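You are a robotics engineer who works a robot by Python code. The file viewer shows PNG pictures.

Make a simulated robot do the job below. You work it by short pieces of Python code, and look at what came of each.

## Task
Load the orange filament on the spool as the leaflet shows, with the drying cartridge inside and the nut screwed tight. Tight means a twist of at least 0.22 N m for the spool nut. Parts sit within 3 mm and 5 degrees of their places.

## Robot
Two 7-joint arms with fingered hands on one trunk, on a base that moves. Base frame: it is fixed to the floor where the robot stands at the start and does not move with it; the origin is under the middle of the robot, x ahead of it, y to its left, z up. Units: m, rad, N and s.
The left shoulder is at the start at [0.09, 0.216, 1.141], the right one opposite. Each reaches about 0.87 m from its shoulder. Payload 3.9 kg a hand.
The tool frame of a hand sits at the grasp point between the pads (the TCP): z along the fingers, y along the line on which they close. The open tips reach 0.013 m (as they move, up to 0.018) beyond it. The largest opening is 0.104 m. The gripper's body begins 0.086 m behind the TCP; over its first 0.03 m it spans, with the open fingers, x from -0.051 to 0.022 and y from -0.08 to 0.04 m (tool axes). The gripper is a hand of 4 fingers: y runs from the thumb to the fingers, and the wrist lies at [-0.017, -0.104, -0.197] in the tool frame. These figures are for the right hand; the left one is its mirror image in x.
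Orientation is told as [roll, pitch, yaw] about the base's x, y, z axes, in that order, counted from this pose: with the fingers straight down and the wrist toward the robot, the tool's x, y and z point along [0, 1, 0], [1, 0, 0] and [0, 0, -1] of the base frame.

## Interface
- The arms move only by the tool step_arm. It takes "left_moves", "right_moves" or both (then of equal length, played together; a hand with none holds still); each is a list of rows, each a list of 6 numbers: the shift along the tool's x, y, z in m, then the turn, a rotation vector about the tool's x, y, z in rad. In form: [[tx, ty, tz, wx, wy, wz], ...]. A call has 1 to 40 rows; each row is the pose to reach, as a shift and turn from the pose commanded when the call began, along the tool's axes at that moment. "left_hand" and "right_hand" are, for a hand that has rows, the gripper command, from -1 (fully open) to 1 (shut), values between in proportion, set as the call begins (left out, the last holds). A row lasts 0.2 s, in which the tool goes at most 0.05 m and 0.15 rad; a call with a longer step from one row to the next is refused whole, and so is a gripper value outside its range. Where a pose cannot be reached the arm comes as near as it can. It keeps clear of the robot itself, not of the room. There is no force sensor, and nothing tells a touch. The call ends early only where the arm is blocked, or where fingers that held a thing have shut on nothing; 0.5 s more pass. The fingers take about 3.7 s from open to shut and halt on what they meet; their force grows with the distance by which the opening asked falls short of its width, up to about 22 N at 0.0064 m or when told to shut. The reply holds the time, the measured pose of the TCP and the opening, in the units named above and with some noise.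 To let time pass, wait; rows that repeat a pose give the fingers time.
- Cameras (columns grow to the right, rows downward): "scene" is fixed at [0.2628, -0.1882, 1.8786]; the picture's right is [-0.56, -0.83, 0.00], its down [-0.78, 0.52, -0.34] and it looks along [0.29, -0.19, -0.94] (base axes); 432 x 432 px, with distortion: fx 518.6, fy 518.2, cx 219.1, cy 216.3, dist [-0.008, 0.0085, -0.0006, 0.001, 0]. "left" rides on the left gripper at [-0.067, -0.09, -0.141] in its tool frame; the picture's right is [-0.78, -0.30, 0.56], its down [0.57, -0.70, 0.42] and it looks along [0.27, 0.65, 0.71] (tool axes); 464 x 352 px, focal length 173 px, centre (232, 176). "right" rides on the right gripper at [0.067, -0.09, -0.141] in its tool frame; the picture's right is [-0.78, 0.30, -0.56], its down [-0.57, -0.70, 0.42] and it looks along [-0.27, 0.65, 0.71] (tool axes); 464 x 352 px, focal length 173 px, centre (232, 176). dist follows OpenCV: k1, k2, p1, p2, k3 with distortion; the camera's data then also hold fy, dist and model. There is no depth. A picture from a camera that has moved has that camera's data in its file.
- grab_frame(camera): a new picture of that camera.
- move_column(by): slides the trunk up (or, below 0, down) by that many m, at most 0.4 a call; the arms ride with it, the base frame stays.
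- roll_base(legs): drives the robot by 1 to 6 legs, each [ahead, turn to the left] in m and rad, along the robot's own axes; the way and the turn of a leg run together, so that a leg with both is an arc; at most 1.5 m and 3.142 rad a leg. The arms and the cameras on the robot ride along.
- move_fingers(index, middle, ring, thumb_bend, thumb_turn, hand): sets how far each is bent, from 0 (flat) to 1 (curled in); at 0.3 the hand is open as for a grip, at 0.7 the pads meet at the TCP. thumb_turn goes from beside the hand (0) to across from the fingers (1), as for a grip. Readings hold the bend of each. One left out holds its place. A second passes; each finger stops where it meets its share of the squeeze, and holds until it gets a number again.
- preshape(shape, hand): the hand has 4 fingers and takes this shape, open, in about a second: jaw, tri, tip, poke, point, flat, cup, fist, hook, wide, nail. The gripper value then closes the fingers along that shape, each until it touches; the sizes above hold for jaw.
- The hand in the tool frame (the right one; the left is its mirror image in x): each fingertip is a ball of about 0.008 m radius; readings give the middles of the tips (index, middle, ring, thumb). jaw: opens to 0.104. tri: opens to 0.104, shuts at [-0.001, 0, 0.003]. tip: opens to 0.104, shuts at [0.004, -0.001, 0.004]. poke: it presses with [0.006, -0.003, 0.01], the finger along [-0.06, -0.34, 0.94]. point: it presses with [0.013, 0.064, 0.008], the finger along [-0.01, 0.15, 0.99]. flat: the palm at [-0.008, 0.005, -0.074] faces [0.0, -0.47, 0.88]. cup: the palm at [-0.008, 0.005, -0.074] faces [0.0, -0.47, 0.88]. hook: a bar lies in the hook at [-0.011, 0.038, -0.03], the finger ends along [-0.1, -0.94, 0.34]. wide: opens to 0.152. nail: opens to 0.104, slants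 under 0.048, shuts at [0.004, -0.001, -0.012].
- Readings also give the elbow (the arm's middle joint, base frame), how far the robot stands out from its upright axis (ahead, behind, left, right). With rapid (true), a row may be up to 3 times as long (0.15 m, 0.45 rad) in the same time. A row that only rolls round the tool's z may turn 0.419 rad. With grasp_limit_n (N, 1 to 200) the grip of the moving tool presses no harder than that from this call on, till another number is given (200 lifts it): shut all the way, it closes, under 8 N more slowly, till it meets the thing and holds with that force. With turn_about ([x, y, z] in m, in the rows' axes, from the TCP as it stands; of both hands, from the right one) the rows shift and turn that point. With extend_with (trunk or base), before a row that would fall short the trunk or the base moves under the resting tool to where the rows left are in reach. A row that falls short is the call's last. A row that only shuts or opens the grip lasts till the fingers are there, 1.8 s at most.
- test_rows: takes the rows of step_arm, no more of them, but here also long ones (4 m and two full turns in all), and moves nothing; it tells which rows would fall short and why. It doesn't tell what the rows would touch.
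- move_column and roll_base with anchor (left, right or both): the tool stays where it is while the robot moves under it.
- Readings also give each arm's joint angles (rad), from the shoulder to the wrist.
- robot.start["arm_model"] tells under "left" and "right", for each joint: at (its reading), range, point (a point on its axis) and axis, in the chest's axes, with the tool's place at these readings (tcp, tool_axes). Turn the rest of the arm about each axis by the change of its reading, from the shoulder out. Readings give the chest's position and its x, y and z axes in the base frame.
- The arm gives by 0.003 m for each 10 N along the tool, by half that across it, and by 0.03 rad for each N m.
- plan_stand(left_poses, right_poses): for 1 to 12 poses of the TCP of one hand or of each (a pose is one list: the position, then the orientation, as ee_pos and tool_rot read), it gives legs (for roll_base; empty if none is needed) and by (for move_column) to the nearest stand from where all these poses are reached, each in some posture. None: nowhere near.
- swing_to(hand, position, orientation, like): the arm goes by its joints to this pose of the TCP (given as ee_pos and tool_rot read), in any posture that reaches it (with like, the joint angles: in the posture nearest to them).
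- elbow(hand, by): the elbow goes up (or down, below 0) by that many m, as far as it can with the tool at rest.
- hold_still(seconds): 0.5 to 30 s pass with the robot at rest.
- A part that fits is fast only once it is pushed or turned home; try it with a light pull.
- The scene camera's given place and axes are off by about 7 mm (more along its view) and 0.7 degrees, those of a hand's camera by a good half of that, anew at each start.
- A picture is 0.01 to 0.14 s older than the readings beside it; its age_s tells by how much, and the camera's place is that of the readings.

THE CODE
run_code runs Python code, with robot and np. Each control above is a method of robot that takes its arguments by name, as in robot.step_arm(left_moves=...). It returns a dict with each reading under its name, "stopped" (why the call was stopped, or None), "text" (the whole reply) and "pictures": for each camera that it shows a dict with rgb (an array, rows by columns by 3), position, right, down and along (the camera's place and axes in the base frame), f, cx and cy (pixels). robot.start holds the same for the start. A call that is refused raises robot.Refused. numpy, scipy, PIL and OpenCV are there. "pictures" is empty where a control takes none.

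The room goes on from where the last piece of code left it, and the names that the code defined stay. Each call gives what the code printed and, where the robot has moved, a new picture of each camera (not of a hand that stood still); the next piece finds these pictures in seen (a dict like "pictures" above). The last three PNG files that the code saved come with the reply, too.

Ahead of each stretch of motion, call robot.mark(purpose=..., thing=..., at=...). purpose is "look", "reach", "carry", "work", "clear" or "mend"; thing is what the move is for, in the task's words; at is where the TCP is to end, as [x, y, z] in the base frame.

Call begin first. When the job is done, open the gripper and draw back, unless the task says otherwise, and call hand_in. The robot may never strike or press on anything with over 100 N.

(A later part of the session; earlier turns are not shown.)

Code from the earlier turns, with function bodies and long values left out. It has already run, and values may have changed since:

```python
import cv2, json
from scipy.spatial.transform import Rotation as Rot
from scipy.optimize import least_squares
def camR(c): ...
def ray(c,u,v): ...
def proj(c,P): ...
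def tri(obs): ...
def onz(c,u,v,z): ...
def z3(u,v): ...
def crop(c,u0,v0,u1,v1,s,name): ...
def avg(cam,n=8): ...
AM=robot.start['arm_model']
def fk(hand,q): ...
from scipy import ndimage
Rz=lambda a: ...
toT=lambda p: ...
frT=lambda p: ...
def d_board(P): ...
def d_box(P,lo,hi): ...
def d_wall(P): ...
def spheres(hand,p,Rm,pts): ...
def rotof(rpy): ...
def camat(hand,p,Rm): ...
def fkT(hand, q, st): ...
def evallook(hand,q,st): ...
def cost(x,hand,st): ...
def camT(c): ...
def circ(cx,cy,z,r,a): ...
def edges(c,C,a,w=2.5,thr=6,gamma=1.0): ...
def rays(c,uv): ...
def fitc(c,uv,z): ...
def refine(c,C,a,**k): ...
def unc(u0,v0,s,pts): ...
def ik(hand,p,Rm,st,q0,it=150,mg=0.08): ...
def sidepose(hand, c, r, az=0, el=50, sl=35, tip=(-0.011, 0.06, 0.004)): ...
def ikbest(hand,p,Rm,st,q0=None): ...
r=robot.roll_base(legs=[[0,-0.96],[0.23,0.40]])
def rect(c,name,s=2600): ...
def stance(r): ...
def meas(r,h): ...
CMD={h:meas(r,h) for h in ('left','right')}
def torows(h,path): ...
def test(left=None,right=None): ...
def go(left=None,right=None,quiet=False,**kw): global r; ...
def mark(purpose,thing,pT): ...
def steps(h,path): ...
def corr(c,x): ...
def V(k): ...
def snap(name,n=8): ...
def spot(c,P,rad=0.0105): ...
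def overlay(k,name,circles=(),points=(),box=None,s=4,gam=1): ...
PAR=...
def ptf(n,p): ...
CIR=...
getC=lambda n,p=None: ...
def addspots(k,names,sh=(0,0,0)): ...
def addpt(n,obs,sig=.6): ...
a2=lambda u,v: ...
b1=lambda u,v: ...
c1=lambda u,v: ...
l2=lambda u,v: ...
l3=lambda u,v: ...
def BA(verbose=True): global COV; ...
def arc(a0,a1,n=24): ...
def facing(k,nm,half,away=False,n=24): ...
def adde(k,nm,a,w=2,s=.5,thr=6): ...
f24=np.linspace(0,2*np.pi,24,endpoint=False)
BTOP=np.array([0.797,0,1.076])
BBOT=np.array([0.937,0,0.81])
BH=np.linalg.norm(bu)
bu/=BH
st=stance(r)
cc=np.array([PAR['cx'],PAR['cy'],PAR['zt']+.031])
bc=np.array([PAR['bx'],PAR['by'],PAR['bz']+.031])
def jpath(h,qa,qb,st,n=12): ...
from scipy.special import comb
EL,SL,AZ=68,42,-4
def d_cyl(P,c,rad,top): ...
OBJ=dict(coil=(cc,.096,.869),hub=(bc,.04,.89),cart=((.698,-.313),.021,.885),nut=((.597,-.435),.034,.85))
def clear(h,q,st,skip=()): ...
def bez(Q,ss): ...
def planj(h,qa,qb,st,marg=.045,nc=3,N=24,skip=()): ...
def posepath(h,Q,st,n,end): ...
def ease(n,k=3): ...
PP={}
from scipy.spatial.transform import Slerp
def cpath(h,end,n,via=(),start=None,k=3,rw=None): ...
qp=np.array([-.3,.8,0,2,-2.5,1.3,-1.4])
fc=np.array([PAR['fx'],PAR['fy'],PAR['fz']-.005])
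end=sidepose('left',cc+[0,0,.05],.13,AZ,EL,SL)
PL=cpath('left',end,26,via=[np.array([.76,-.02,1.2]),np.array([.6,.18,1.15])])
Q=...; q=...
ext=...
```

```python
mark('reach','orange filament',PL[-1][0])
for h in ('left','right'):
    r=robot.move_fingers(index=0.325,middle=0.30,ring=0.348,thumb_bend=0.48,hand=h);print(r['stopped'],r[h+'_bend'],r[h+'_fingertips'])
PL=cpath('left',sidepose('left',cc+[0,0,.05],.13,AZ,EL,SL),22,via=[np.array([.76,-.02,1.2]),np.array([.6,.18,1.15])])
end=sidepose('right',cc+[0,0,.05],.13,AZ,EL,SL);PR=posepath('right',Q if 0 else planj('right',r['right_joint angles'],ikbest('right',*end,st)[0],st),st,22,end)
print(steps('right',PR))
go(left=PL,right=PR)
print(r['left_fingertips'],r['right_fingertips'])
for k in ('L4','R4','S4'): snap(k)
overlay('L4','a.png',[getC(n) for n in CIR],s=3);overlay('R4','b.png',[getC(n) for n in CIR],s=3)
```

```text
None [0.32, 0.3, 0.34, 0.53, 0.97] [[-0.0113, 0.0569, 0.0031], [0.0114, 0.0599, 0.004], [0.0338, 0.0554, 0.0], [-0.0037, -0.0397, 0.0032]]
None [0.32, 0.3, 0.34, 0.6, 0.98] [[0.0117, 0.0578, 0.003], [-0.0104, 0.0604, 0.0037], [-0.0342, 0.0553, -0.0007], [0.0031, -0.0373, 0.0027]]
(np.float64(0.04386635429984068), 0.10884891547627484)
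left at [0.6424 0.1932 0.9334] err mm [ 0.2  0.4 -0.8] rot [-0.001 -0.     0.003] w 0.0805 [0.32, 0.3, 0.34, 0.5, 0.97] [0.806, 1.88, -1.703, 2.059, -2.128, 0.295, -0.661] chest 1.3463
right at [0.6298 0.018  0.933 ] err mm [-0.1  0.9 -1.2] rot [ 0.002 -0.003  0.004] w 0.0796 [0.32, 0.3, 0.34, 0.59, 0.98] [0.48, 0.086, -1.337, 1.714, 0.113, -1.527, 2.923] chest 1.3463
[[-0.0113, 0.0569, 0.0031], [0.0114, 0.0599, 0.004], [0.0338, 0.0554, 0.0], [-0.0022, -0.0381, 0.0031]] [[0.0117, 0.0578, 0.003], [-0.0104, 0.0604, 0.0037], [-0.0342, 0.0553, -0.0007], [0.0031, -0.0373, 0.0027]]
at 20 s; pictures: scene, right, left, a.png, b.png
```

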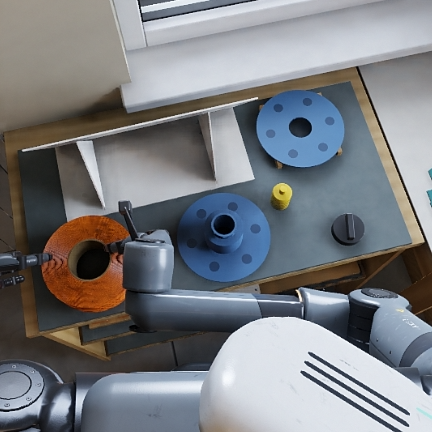

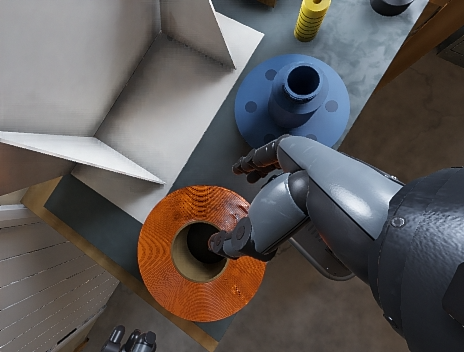

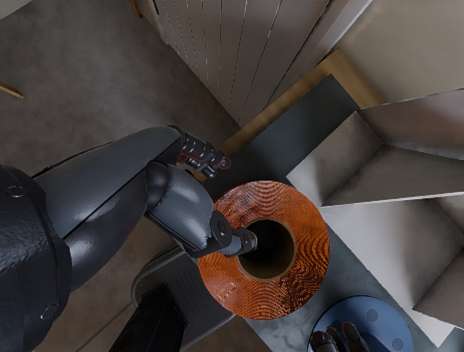

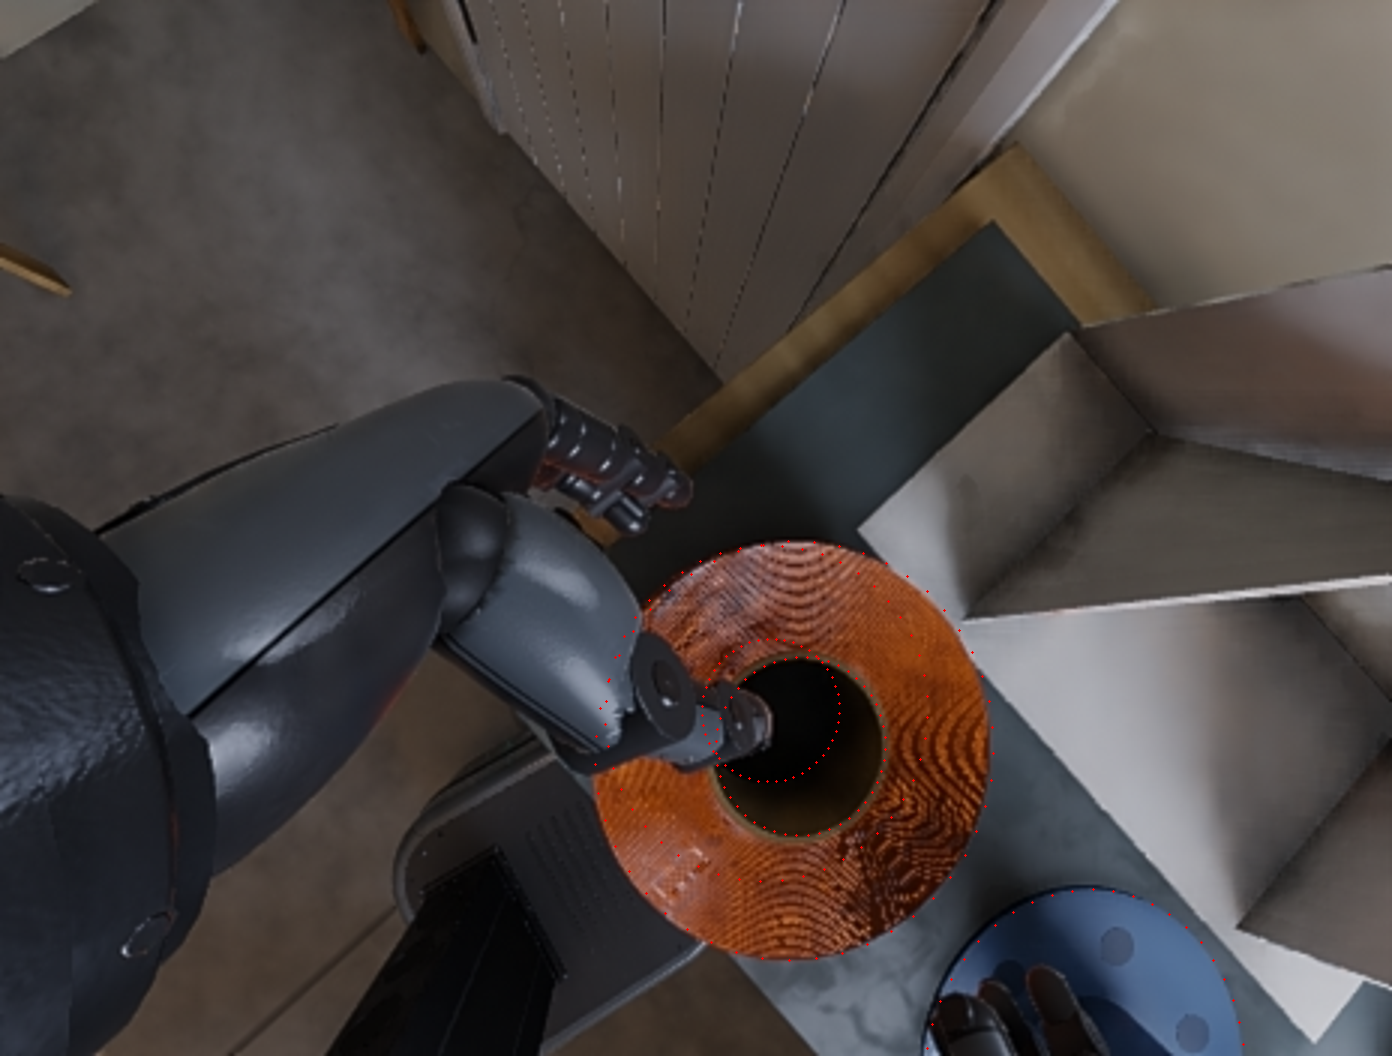

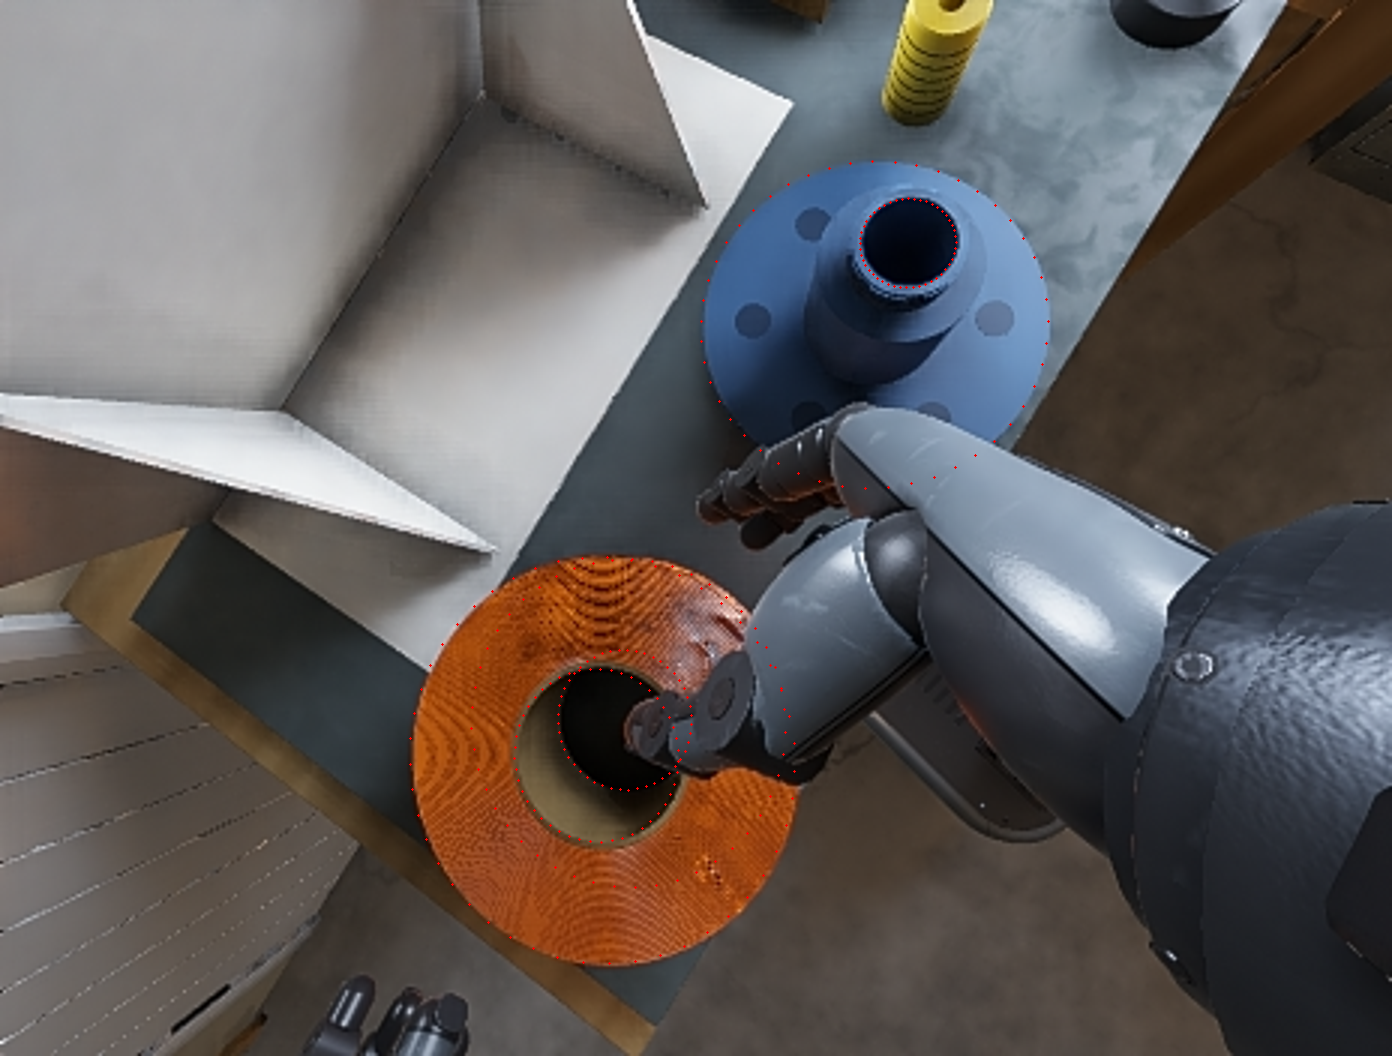

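```python
def unmasked(k,nm,a,extra=8):
    uv=proj(V(k),circ(*getC(nm),a));u=uv[:,0] if k[0]=='R' else 463-uv[:,0]
    pl=(np.array([(690,500),(760,440),(860,395),(920,405),(1210,545),(1392,500),(1392,1056),(1230,1056),(930,665),(830,785),(680,785),(620,740),(635,695),(700,680),(740,640),(740,560)])/3).astype(np.float32)
    return a[[cv2.pointPolygonTest(pl,(float(x),float(y)),True)<-extra for x,y in zip(u,uv[:,1])]]
f48=np.linspace(0,2*np.pi,48,endpoint=False)
for k in ('L4','R4'):
    adde(k,'coil',unmasked(k,'coil',facing(k,'coil',130,True,36)),2)
adde('R4','base',unmasked('R4','base',facing('R4','base',110,True)),2);adde('R4','bore',f24,1.5);adde('L4','core',unmasked('L4','core',facing('L4','core',70)),1.5)
addspots('R4','b1 b4');addspots('L4','b1 b0')
addpt('matBL',[('R4',z3(132,620)),('L4',z3(994,220))]);addpt('matFL',[('R4',z3(654,1025))]);addpt('plate',[('R4',z3(794,103)),('L4',z3(1315,1044))])
BA(False)
def tipsW(h,pose=None,tips=None):
    p,Q=pose or meas(r,h);return np.array(r[h+'_fingertips'] if tips is None else tips)@Q.T+p
TIP0={h:np.array(r[h+'_fingertips']) for h in ('left','right')}
cc=np.array([PAR['cx'],PAR['cy'],PAR['zt']+.031]);AZ=3
def cp(h,c,rr,az): return sidepose(h,c,rr,az,EL,SL,tip=TIP0[h][:3].mean(0)*[1 if h=='right' else -1,1,1])
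for h in TIP0:
    T=tipsW(h,cp(h,cc,.1016,AZ));print(h,np.hypot(*(T-cc)[:,:2].T),T[:,2]-PAR['zt'])
PP={h:cpath(h,cp(h,cc,.1005,AZ),8,via=[cp(h,cc,.125,AZ)[0]]) for h in TIP0}
o=test(**{h:PP[h]+[cp(h,c,.098,a) for c,a in ((cc+[0,0,.095],AZ),(bc+[0,0,.09],-15),(bc,-15))] for h in PP})
```

```text
bx=0.6456(0.6) by=-0.1737(0.4) bz=0.8136(1.0) ba=-0.5154(2.1) sr=0.0701(0.1) fx=0.8548(0.8) fy=-0.4022(0.5) fz=0.8299(1.3) fa=-0.5155(2.7) R=0.1002(0.2) zt=0.8089(1.0) fh=0.0259(0.2) nz=0.8881(1.0) rb=0.0210(0.1) cx=0.6409(0.7) cy=0.1045(0.4) cz=0.8675(1.0) cri=0.0404(0.2) cro=0.0952(0.2)
{'S': array([ 0.0011, -0.0006,  0.0081,  0.0026, -0.0023,  0.002 ]), 'L': array([ 0.0026,  0.0033,  0.0023,  0.0088, -0.0045, -0.0019]), 'R': array([-0.0015,  0.0007, -0.0064, -0.0093,  0.0017,  0.0013])}
{'S1': 0.19, 'R0': 0.28, 'R1': 0.22, 'R2': 0.22, 'L1': 0.26, 'L2': 0.26, 'L0': 0.31, 'L3': 0.41, 'R4': 0.21, 'L4': 0.41}
[]
left [0.1029 0.1024 0.1041 0.0322] [0.0393 0.0283 0.0254 0.0948]
right [0.1031 0.1024 0.1041 0.0322] [0.0388 0.0284 0.0257 0.0948]
every row is in reach
left fingertips at the last pose, as now bent (base frame): [[0.617, -0.325, 0.854], [0.601, -0.312, 0.843], [0.581, -0.299, 0.84], [0.549, -0.363, 0.909]]
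right fingertips at the last pose, as now bent (base frame): [[0.502, -0.482, 0.854], [0.485, -0.472, 0.843], [0.466, -0.457, 0.84], [0.517, -0.407, 0.909]]
at 20 s; pictures: scene
```

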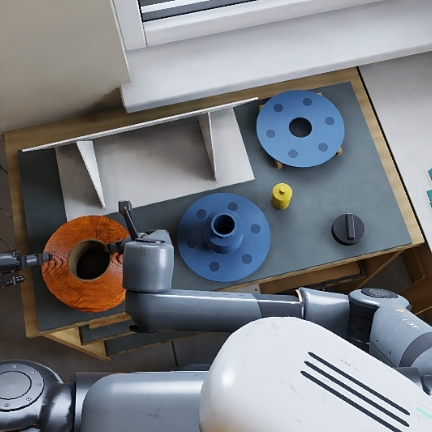

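```python
def report(c):
    for h in ('left','right'):
        T=tipsW(h);print(h,'rad',np.hypot(*(T-c)[:,:2].T),'z',T[:,2]-PAR['zt'],'defl mm',((np.array(r[h+'_fingertips'])-TIP0[h])[:3]*1e3).round(1).tolist())
PP={h:cpath(h,cp(h,cc,.104,AZ),6,via=[cp(h,cc,.125,AZ)[0]],k=2)+[cp(h,cc,x,AZ) for x in (.1015,.0995,.098)] for h in TIP0}
mark('reach','orange filament',PP['left'][-1][0]);go(**PP);report(cc)
```

```text
left at [0.6321 0.1622 0.8826] err mm [-1.3  1.2  1.2] rot [-0.001 -0.003  0.005] w 0.0805 [0.32, 0.29, 0.34, 0.5, 0.97] [0.66, 1.667, -1.569, 2.08, -2.618, 0.499, -0.037] chest 1.3467
right at [0.6388 0.0479 0.8818] err mm [-0.1 -0.1  0.5] rot [-0.006 -0.003 -0.001] w 0.0802 [0.32, 0.29, 0.34, 0.6, 0.98] [0.517, 0.014, -1.389, 1.482, 0.147, -1.333, 2.848] chest 1.3467
left rad [0.1004 0.1016 0.1019 0.0304] z [0.0405 0.0291 0.0266 0.096 ] defl mm [[0.0, 0.0, 0.0], [-0.6, 1.6, -0.6], [0.0, 0.0, 0.0]]
right rad [0.0999 0.0986 0.1009 0.0288] z [0.0397 0.0287 0.0265 0.0951] defl mm [[0.0, 0.0, 0.0], [-0.3, -0.1, 0.7], [0.0, 0.0, 0.0]]
at 22 s; pictures: scene, right, left
```

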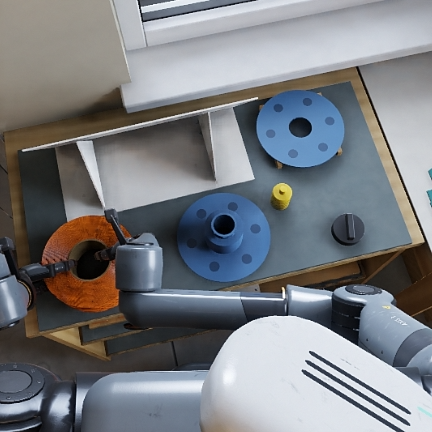

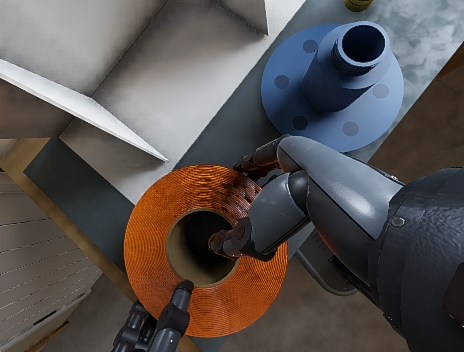

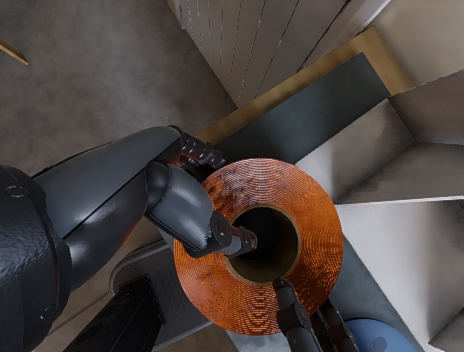

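```python
PP={h:[cp(h,cc,x,AZ) for x in (.0965,.095)] for h in TIP0}
go(**PP);report(cc)
```

```text
left at [0.633  0.1643 0.8814] err mm [-0.5  6.2  0. ] rot [ 0.006 -0.001  0.008] w 0.0804 [0.32, 0.3, 0.34, 0.51, 0.97] [0.66, 1.663, -1.567, 2.08, -2.62, 0.515, -0.035] chest 1.3468
right at [0.6391 0.0496 0.8824] err mm [ 0.3 -1.4  1.1] rot [-0.01  -0.002 -0.   ] w 0.0803 [0.32, 0.3, 0.34, 0.54, 0.98] [0.518, 0.007, -1.391, 1.473, 0.145, -1.335, 2.85] chest 1.3468
left rad [0.1029 0.1028 0.1039 0.0316] z [0.0396 0.0294 0.0257 0.0946] defl mm [[0.0, 0.0, 0.0], [0.6, -0.4, -1.2], [0.0, 0.0, 0.0]]
right rad [0.0984 0.0988 0.0994 0.0271] z [0.0404 0.03   0.0273 0.0956] defl mm [[0.0, 0.0, 0.0], [-0.7, 0.7, -1.0], [0.0, 0.0, 0.0]]
at 23 s; pictures: scene
```

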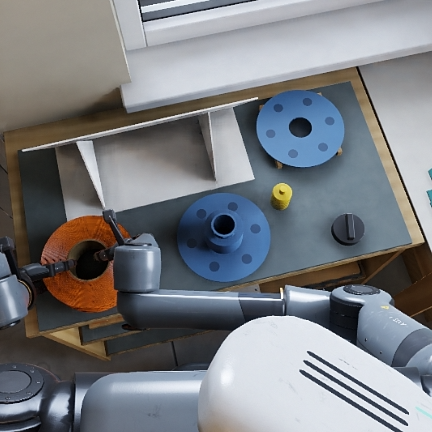

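```python
RR=.0935
def fitcoil(k,guess):
    PAR0=dict(PAR);c=V(k);C=np.array([*guess,PAR['cro']])
    CIR['tmp']=('tx','ty','tz','cro')
    for w in (5,2.5,1.5):
        PAR.update(tx=C[0],ty=C[1],tz=C[2]);a=unmasked(k,'tmp',np.linspace(0,2*np.pi,90,endpoint=False));e=edges(c,C,a,w=w,thr=10)
        C,res_=fitc(c,e,C[2]);s=PAR['cro']/C[3];C=np.r_[c['position']+(C[:3]-c['position'])*s,PAR['cro']]
    for x in ('tx','ty','tz'): PAR.pop(x)
    CIR.pop('tmp');return C,e,res_
for k in ('L5','R5'): snap(k,4);print(k,fitcoil(k,[PAR['cx'],PAR['cy']+.002,PAR['cz']])[::2])
PP={h:[cp(h,cc+[0,0,z],RR,AZ) for z in (0,.003,.009,.016)] for h in TIP0}
mark('carry','orange filament',cp('left',bc,RR,-15)[0]);go(**PP);report(cc)
for k in ('L6','R6'): snap(k,4);print(k,fitcoil(k,[PAR['cx'],PAR['cy']+.002,PAR['cz']+.014])[::2])
```

```text
L5 (array([0.6418, 0.1062, 0.8682, 0.0952]), np.float64(0.0002451538298305911))
R5 (array([0.638 , 0.1064, 0.8671, 0.0952]), np.float64(0.0002200237137078287))
left at [0.6335 0.1631 0.8946] err mm [-0.1  6.5 -2.8] rot [0.007 0.001 0.009] w 0.0785 [0.33, 0.3, 0.35, 0.5, 0.97] [0.677, 1.703, -1.564, 2.115, -2.574, 0.52, -0.068] chest 1.3477
right at [0.6394 0.0483 0.8953] err mm [ 0.7 -4.1 -2. ] rot [-0.013 -0.001 -0.006] w 0.0819 [0.3, 0.28, 0.33, 0.6, 0.98] [0.532, 0.014, -1.382, 1.513, 0.162, -1.377, 2.85] chest 1.3477
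left rad [0.0991 0.0999 0.1016 0.0303] z [0.053  0.0421 0.0404 0.1078] defl mm [[-0.4, -2.2, 1.8], [-0.6, -1.0, 0.7], [-0.3, -1.8, -0.3]]
right rad [0.1005 0.1016 0.1006 0.028 ] z [0.0526 0.042  0.0388 0.1084] defl mm [[0.2, 1.0, 0.4], [-0.4, 2.5, -1.0], [0.4, 1.3, 1.2]]
L6 (array([0.6375, 0.1041, 0.877 , 0.0952]), np.float64(0.0004044551954510145))
R6 (array([0.6418, 0.11  , 0.8745, 0.0952]), np.float64(0.0008823101125452551))
at 25 s; pictures: scene, right, left
```

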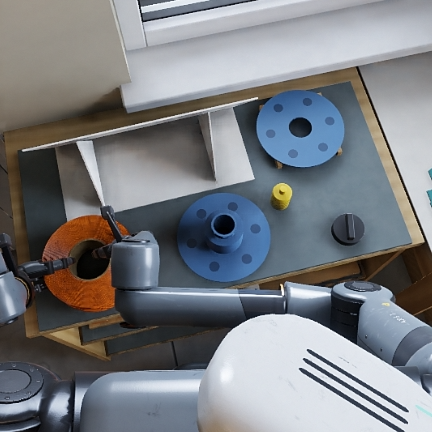

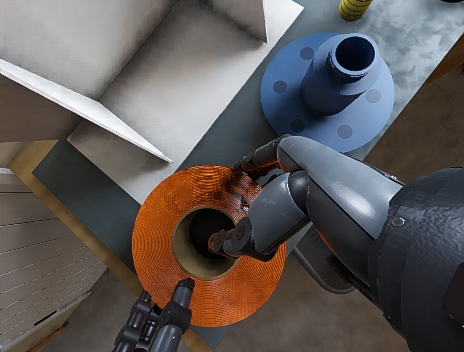

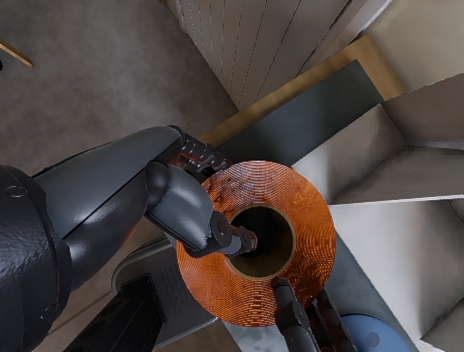

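```python
def circ3(x,rad,dz,a):
    Rm=Rot.from_rotvec([x[3],x[4],0]).as_matrix();return np.c_[rad*np.cos(a),rad*np.sin(a),np.full(len(a),dz)]@Rm.T+x[:3]
def edges3(c,fn,a,w,thr=8,chan=None):
    uv=proj(c,fn(a));tg=proj(c,fn(a+.01))-uv;tg/=np.linalg.norm(tg,axis=1)[:,None];nr=np.c_[tg[:,1],-tg[:,0]]
    s=np.arange(-w-.5,w+.51,.1);im=c['rgb'].astype(float)
    if chan is not None: im=chan(im)[...,None]
    out=[]
    for aa,p,n_,t_ in zip(a,uv,nr,tg):
        if not(3<p[0]<im.shape[1]-4 and 3<p[1]<im.shape[0]-4): continue
        pr=0
        for k in (-.7,0,.7):
            q=p+s[:,None]*n_+k*t_;pr=pr+np.stack([ndimage.map_coordinates(im[...,ch],[q[:,1],q[:,0]],order=1) for ch in range(im.shape[2])],1)/3
        g=np.linalg.norm(pr[10:]-pr[:-10],axis=1);i=g.argmax();ss=s[5:-5]
        if g[i]<thr or i==0 or i==len(g)-1: continue
        ww=np.maximum(g-.6*g[i],0)*(abs(ss-ss[i])<1.0);out.append((aa,*(p+n_*(ww@ss/ww.sum())),*n_))
    return np.array(out).reshape(-1,5)
HP=(np.array([(690,500),(760,440),(860,395),(920,405),(1210,545),(1392,500),(1392,1056),(1230,1056),(930,665),(830,785),(680,785),(620,740),(635,695),(700,680),(740,640),(740,560)])/3).astype(np.float32)
def fit3(x0,specs,ws=(6,3,1.5),chan=None,tiltsig=1.,mask=True,thr=8):
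    # specs: (view, radius, dz, half-arc deg, away)
    x=np.array(x0,float)
    for w in ws:
        D=[]
        for k,rad,dz,half,away in specs:
            c=V(k);d=c['position']-x[:3];a0=np.degrees(np.arctan2(d[1],d[0]))+(180 if away else 0);a=arc(a0-half,a0+half,int(half/2.5))
            if k[0]!='S' and mask:
                uv=proj(c,circ3(x,rad,dz,a));u=uv[:,0] if k[0]=='R' else 463-uv[:,0];a=a[[cv2.pointPolygonTest(HP,(float(p),float(q)),True)<-5 for p,q in zip(u,uv[:,1])]]
            e=edges3(c,lambda a:circ3(x,rad,dz,a),a,w,chan=chan,thr=thr) if len(a) else []
            if len(e): D.append((c,rad,dz,e))
        f=lambda y:np.concatenate([((proj(c,circ3(y,rad,dz,e[:,0]))-e[:,1:3])*e[:,3:]).sum(1) for c,rad,dz,e in D]+[y[3:]/tiltsig])
        o=least_squares(f,x,loss='cauchy',f_scale=w/6,x_scale=[.001]*3+[.01]*2);x=o.x
    print('fit',x[:3],'tilt deg',np.degrees(x[3:]).round(1),'med px',np.median(abs(o.fun)).round(2),'n',[len(d[3]) for d in D]);return x
def ov3(k,name,x,rs,box=None,s=4,gam=1,extra=()):
    overlay(k,name,extra,np.vstack([circ3(x,a,b,np.linspace(0,2*np.pi,36,endpoint=False)) for a,b in rs]),box,s,gam)
orange=lambda im:200*(im[...,0]-im[...,2])/(im.sum(2)+40)
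snap('S6')
for n in '56':
    x=fit3([cc[0],cc[1],.87,0,0],[('L'+n,.0952,0,130,True),('R'+n,.0952,0,130,True)],chan=orange)
ov3('L6','a.png',x,[(.0952,0),(.0404,0),(.0404,-.0586)],(150,120,400,352),5,.7);ov3('R6','b.png',x,[(.0952,0),(.0404,0),(.0404,-.0586)],(70,120,320,352),5,.7);ov3('S6','c.png',x,[(.0952,0),(.0404,0),(.0404,-.0586)],(0,180,180,340),7,.7)
```

```text
fit [0.6418 0.1116 0.8687] tilt deg [-3.9  1. ] med px 0.36 n [46, 27]
fit [0.6392 0.1048 0.8667] tilt deg [-0.1 -1. ] med px 0.2 n [40, 39]
at 25 s; pictures: a.png, b.png, c.png
```

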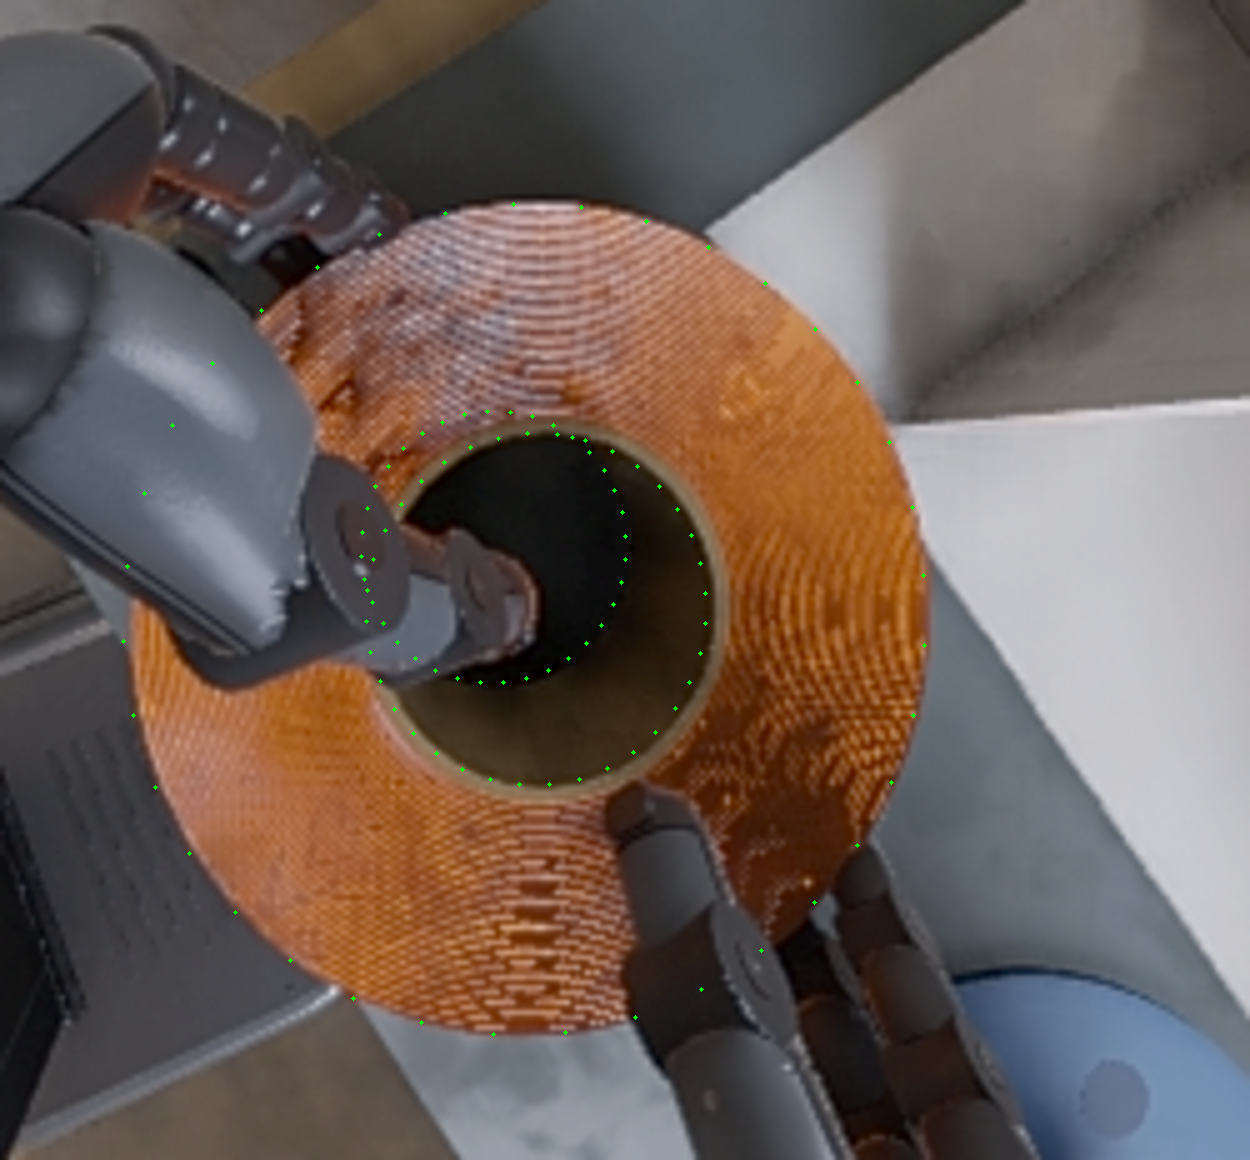

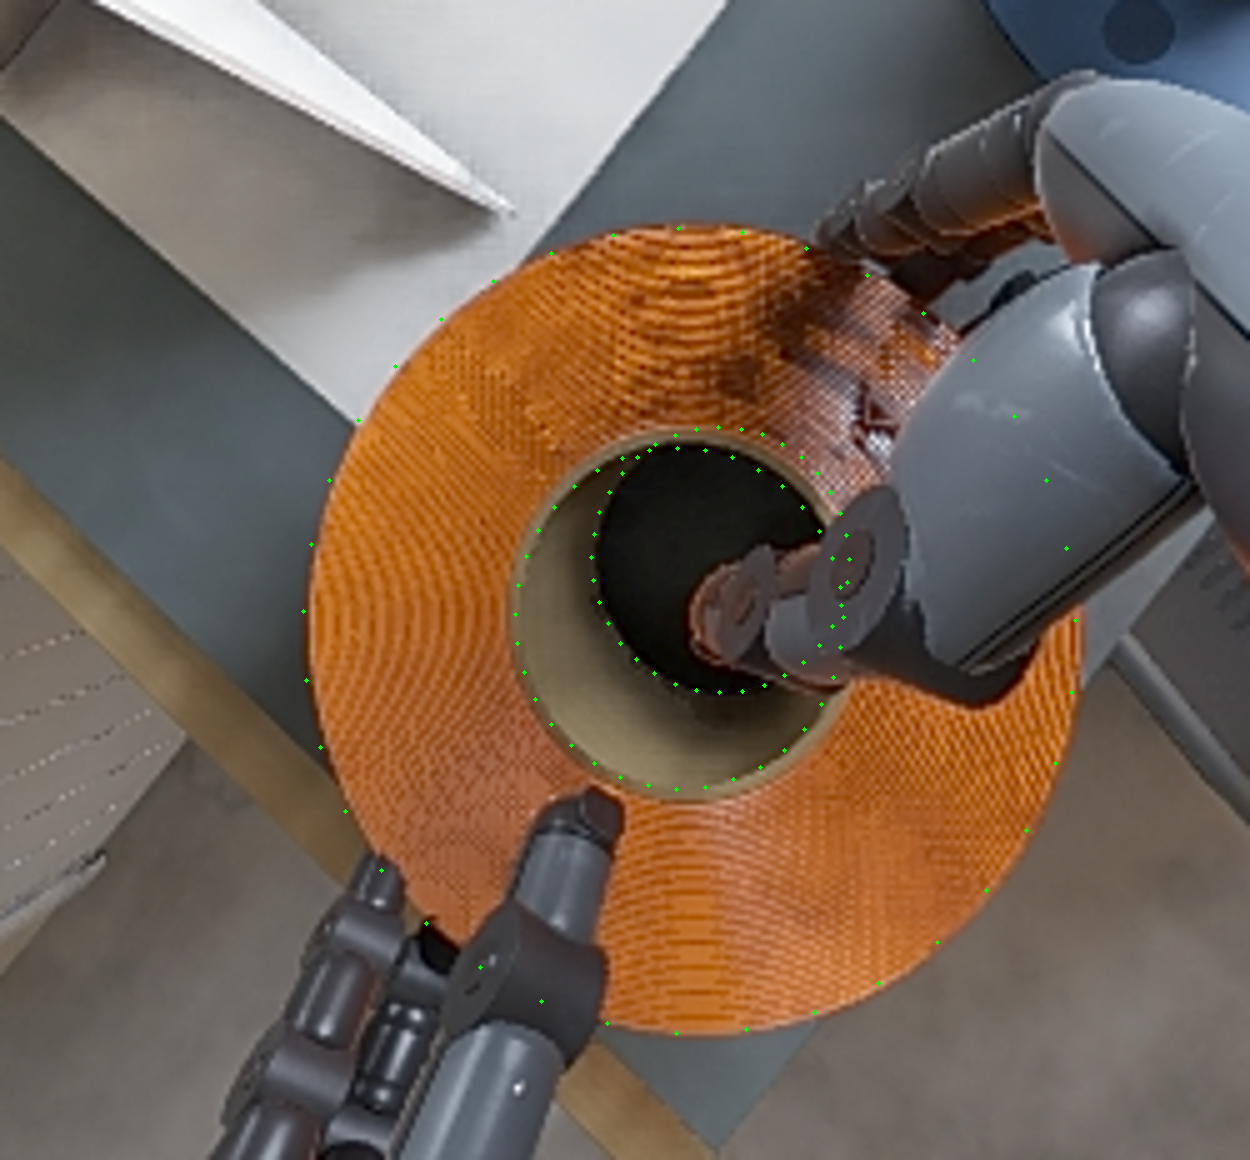

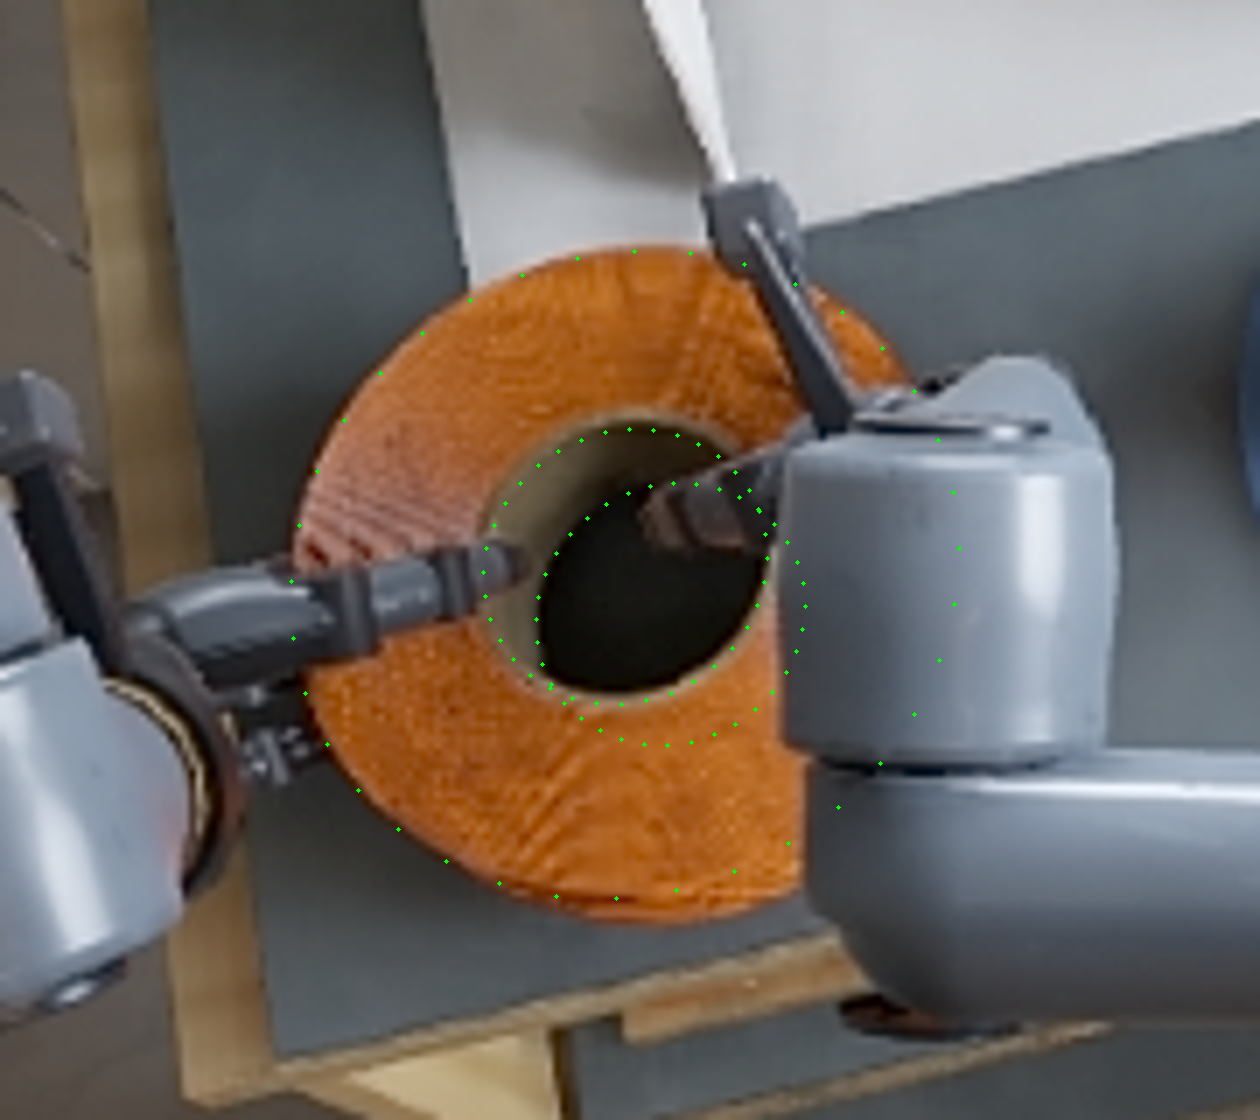

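```python
def fkdiff():
    s=(*st[:3],r['chest position'][2])
    for h in ('left','right'):
        p,Q,_=fkT(h,r[h+'_joint angles'],s);m=meas(r,h);print(h,'meas-fk',((m[0]-p)*1e3).round(1),Rot.from_matrix(m[1]@Q.T).as_rotvec().round(3))
fkdiff()
for h,p,q in (('left',[0.6424,0.1932,0.9334],[0.806,1.88,-1.703,2.059,-2.128,0.295,-0.661]),('right',[0.6298,0.018,0.933],[0.48,0.086,-1.337,1.714,0.113,-1.527,2.923])):
    print('free',h,((p-fkT(h,q,(*st[:3],1.3463))[0])*1e3).round(1))
cg=cc+[0,0,-.003]
PP={h:[cp(h,cg+[0,0,z],x,AZ) for z,x in ((.014,.101),(.006,.103),(0,.101),(0,.096),(0,.092),(0,.089))] for h in TIP0}
mark('mend','orange filament',PP['left'][-1][0]);go(**PP);report(cc);fkdiff()
```

```text
left meas-fk [ 1.7  2.1 -1.1] [-0.001  0.     0.001]
right meas-fk [ 1.4  1.4 -0.4] [ 0.001 -0.001  0.001]
free left [ 2.5  0.6 -0.5]
free right [ 0.7  0.7 -2. ]
left at [0.6329 0.1603 0.8784] err mm [-0.9  8.2  0. ] rot [0.019 0.001 0.015] w 0.0804 [0.31, 0.29, 0.33, 0.56, 0.97] [0.688, 1.641, -1.597, 2.077, -2.634, 0.545, -0.012] chest 1.3475
right at [0.6382 0.0503 0.8781] err mm [-0.3 -6.6 -0.2] rot [-0.022 -0.004 -0.009] w 0.0794 [0.32, 0.29, 0.34, 0.6, 0.98] [0.518, -0.007, -1.4, 1.449, 0.138, -1.337, 2.861] chest 1.3475
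left rad [0.1005 0.1022 0.1005 0.0277] z [0.0373 0.025  0.023  0.0912] defl mm [[-0.5, 0.7, -0.7], [-0.4, 3.4, -1.1], [0.1, 0.0, 0.3]]
right rad [0.0972 0.0979 0.0965 0.0263] z [0.037  0.0247 0.023  0.0909] defl mm [[-0.6, -0.9, -0.1], [-0.6, 1.3, 0.8], [-0.2, -1.9, 2.2]]
left meas-fk [0.8 0.1 0.9] [-0.004 -0.001  0.004]
right meas-fk [1.1 1.  0.4] [-0.001  0.     0.002]
at 26 s; pictures: scene, right, left
```

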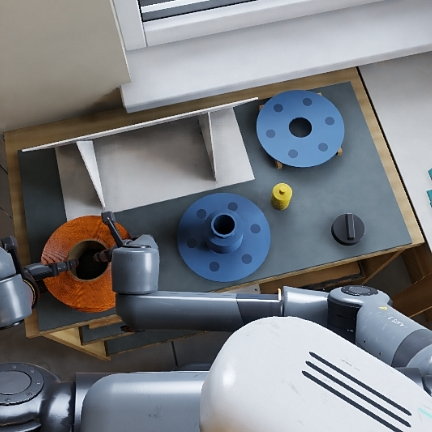

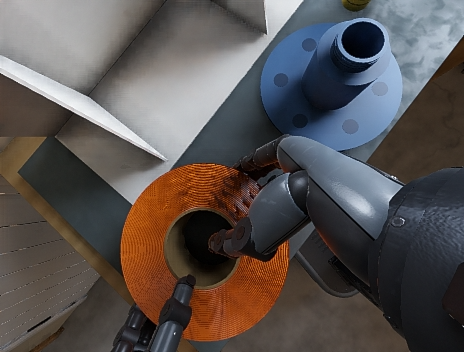

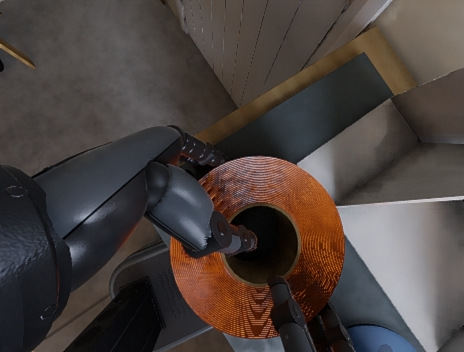

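```python
RR=.088
PP={h:[cp(h,cg+[0,0,z],RR,AZ) for z in (.003,.009,.015)] for h in TIP0}
mark('carry','orange filament',cp('left',bc,RR,-15)[0]);go(**PP);report(cc)
for k in ('L7','R7','S7'): snap(k,4)
x=fit3([cc[0],cc[1],.875,0,0],[('L7',.0952,0,130,True),('R7',.0952,0,130,True),('S7',.0952,0,80,True)],chan=orange)
x=fit3(x,[('L7',.0952,0,130,True),('R7',.0952,0,130,True),('S7',.0952,0,80,True)],ws=(2,1.5))
```

```text
left at [0.6322 0.1596 0.8899] err mm [-1.6  8.5 -3.5] rot [0.018 0.003 0.008] w 0.0841 [0.3, 0.27, 0.32, 0.56, 0.97] [0.707, 1.681, -1.595, 2.114, -2.597, 0.545, -0.042] chest 1.347
right at [0.64   0.0516 0.8899] err mm [ 1.5 -6.3 -3.4] rot [-0.022  0.    -0.008] w 0.0799 [0.32, 0.29, 0.33, 0.6, 0.98] [0.539, -0.002, -1.393, 1.487, 0.161, -1.372, 2.862] chest 1.347
left rad [0.102  0.1023 0.1029 0.0275] z [0.0464 0.0354 0.0329 0.1028] defl mm [[0.0, 4.0, -0.6], [-0.3, 4.7, -0.8], [1.3, 2.9, -0.6]]
right rad [0.0964 0.0966 0.0968 0.0244] z [0.0487 0.0364 0.0333 0.1028] defl mm [[-0.6, -0.9, -0.1], [-0.6, 1.3, 0.8], [0.1, 0.9, 2.1]]
fit [0.6374 0.1087 0.8768] tilt deg [-1.  -5.1] med px 0.25 n [42, 44, 23]
fit [0.6393 0.1086 0.8768] tilt deg [-1.4 -2.5] med px 0.31 n [44, 48, 28]
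at 28 s; pictures: scene, right, left
```

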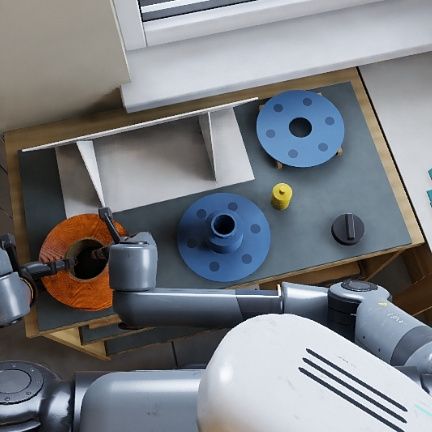

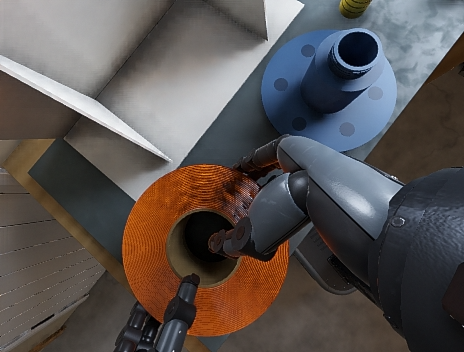

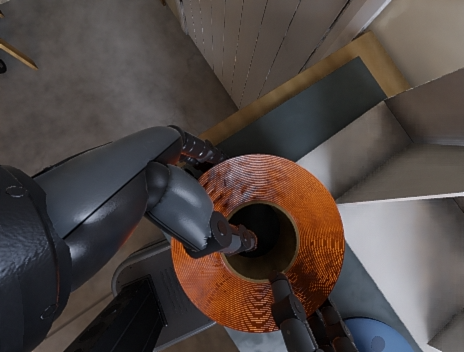

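```python
RR=.085
PP={h:[cp(h,cg+[0,0,z],x,AZ) for z,x in ((.016,.0865),(.019,RR),(.024,RR))] for h in TIP0}
go(**PP);report(cc)
def coilfit(n,x):
    for k in 'LRS': snap(k+n,4)
    sp=[('L'+n,.0952,0,130,True),('R'+n,.0952,0,130,True),('S'+n,.0952,0,80,True)]
    x=fit3(x,sp,ws=(5,3),chan=orange,tiltsig=.02)
    return fit3(x,sp+[('R'+n,.0404,-.0586,70,True),('L'+n,.0404,0,60,False),('R'+n,.0404,0,60,False)],ws=(2.5,1.5),thr=4)
x=coilfit('8',x+[0,0,.009,0,0])
RS=[(.0952,0),(.0404,0),(.0404,-.0586)]
ov3('L8','a.png',x,RS,(150,120,400,352),4,.7);ov3('R8','b.png',x,RS,(70,120,320,352),4,.7)
```

```text
left at [0.6322 0.1605 0.8993] err mm [-1.8 12.4 -3.1] rot [0.026 0.001 0.015] w 0.0825 [0.3, 0.28, 0.33, 0.54, 0.97] [0.719, 1.707, -1.59, 2.14, -2.571, 0.562, -0.061] chest 1.347
right at [0.6408 0.0515 0.8982] err mm [ 2.5 -9.4 -4.1] rot [-0.029  0.002 -0.013] w 0.0808 [0.31, 0.28, 0.33, 0.6, 0.98] [0.543, -0.007, -1.382, 1.501, 0.164, -1.401, 2.855] chest 1.347
left rad [0.1016 0.1024 0.1017 0.028 ] z [0.0571 0.0465 0.0447 0.1119] defl mm [[-1.0, 2.3, 0.2], [-0.6, 3.0, -1.1], [0.2, 0.0, -0.5]]
right rad [0.098  0.0981 0.0966 0.0241] z [0.057  0.0453 0.0435 0.1109] defl mm [[0.8, 0.2, 0.1], [-0.1, 1.9, 0.1], [0.3, -0.6, 1.3]]
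fit [0.6397 0.1088 0.886 ] tilt deg [-2. -3.] med px 0.5 n [46, 47, 25]
fit [0.6411 0.1064 0.8855] tilt deg [-0.7 -2. ] med px 0.35 n [47, 49, 29, 24, 4, 7]
at 29 s; pictures: scene, right, left, a.png, b.png
```

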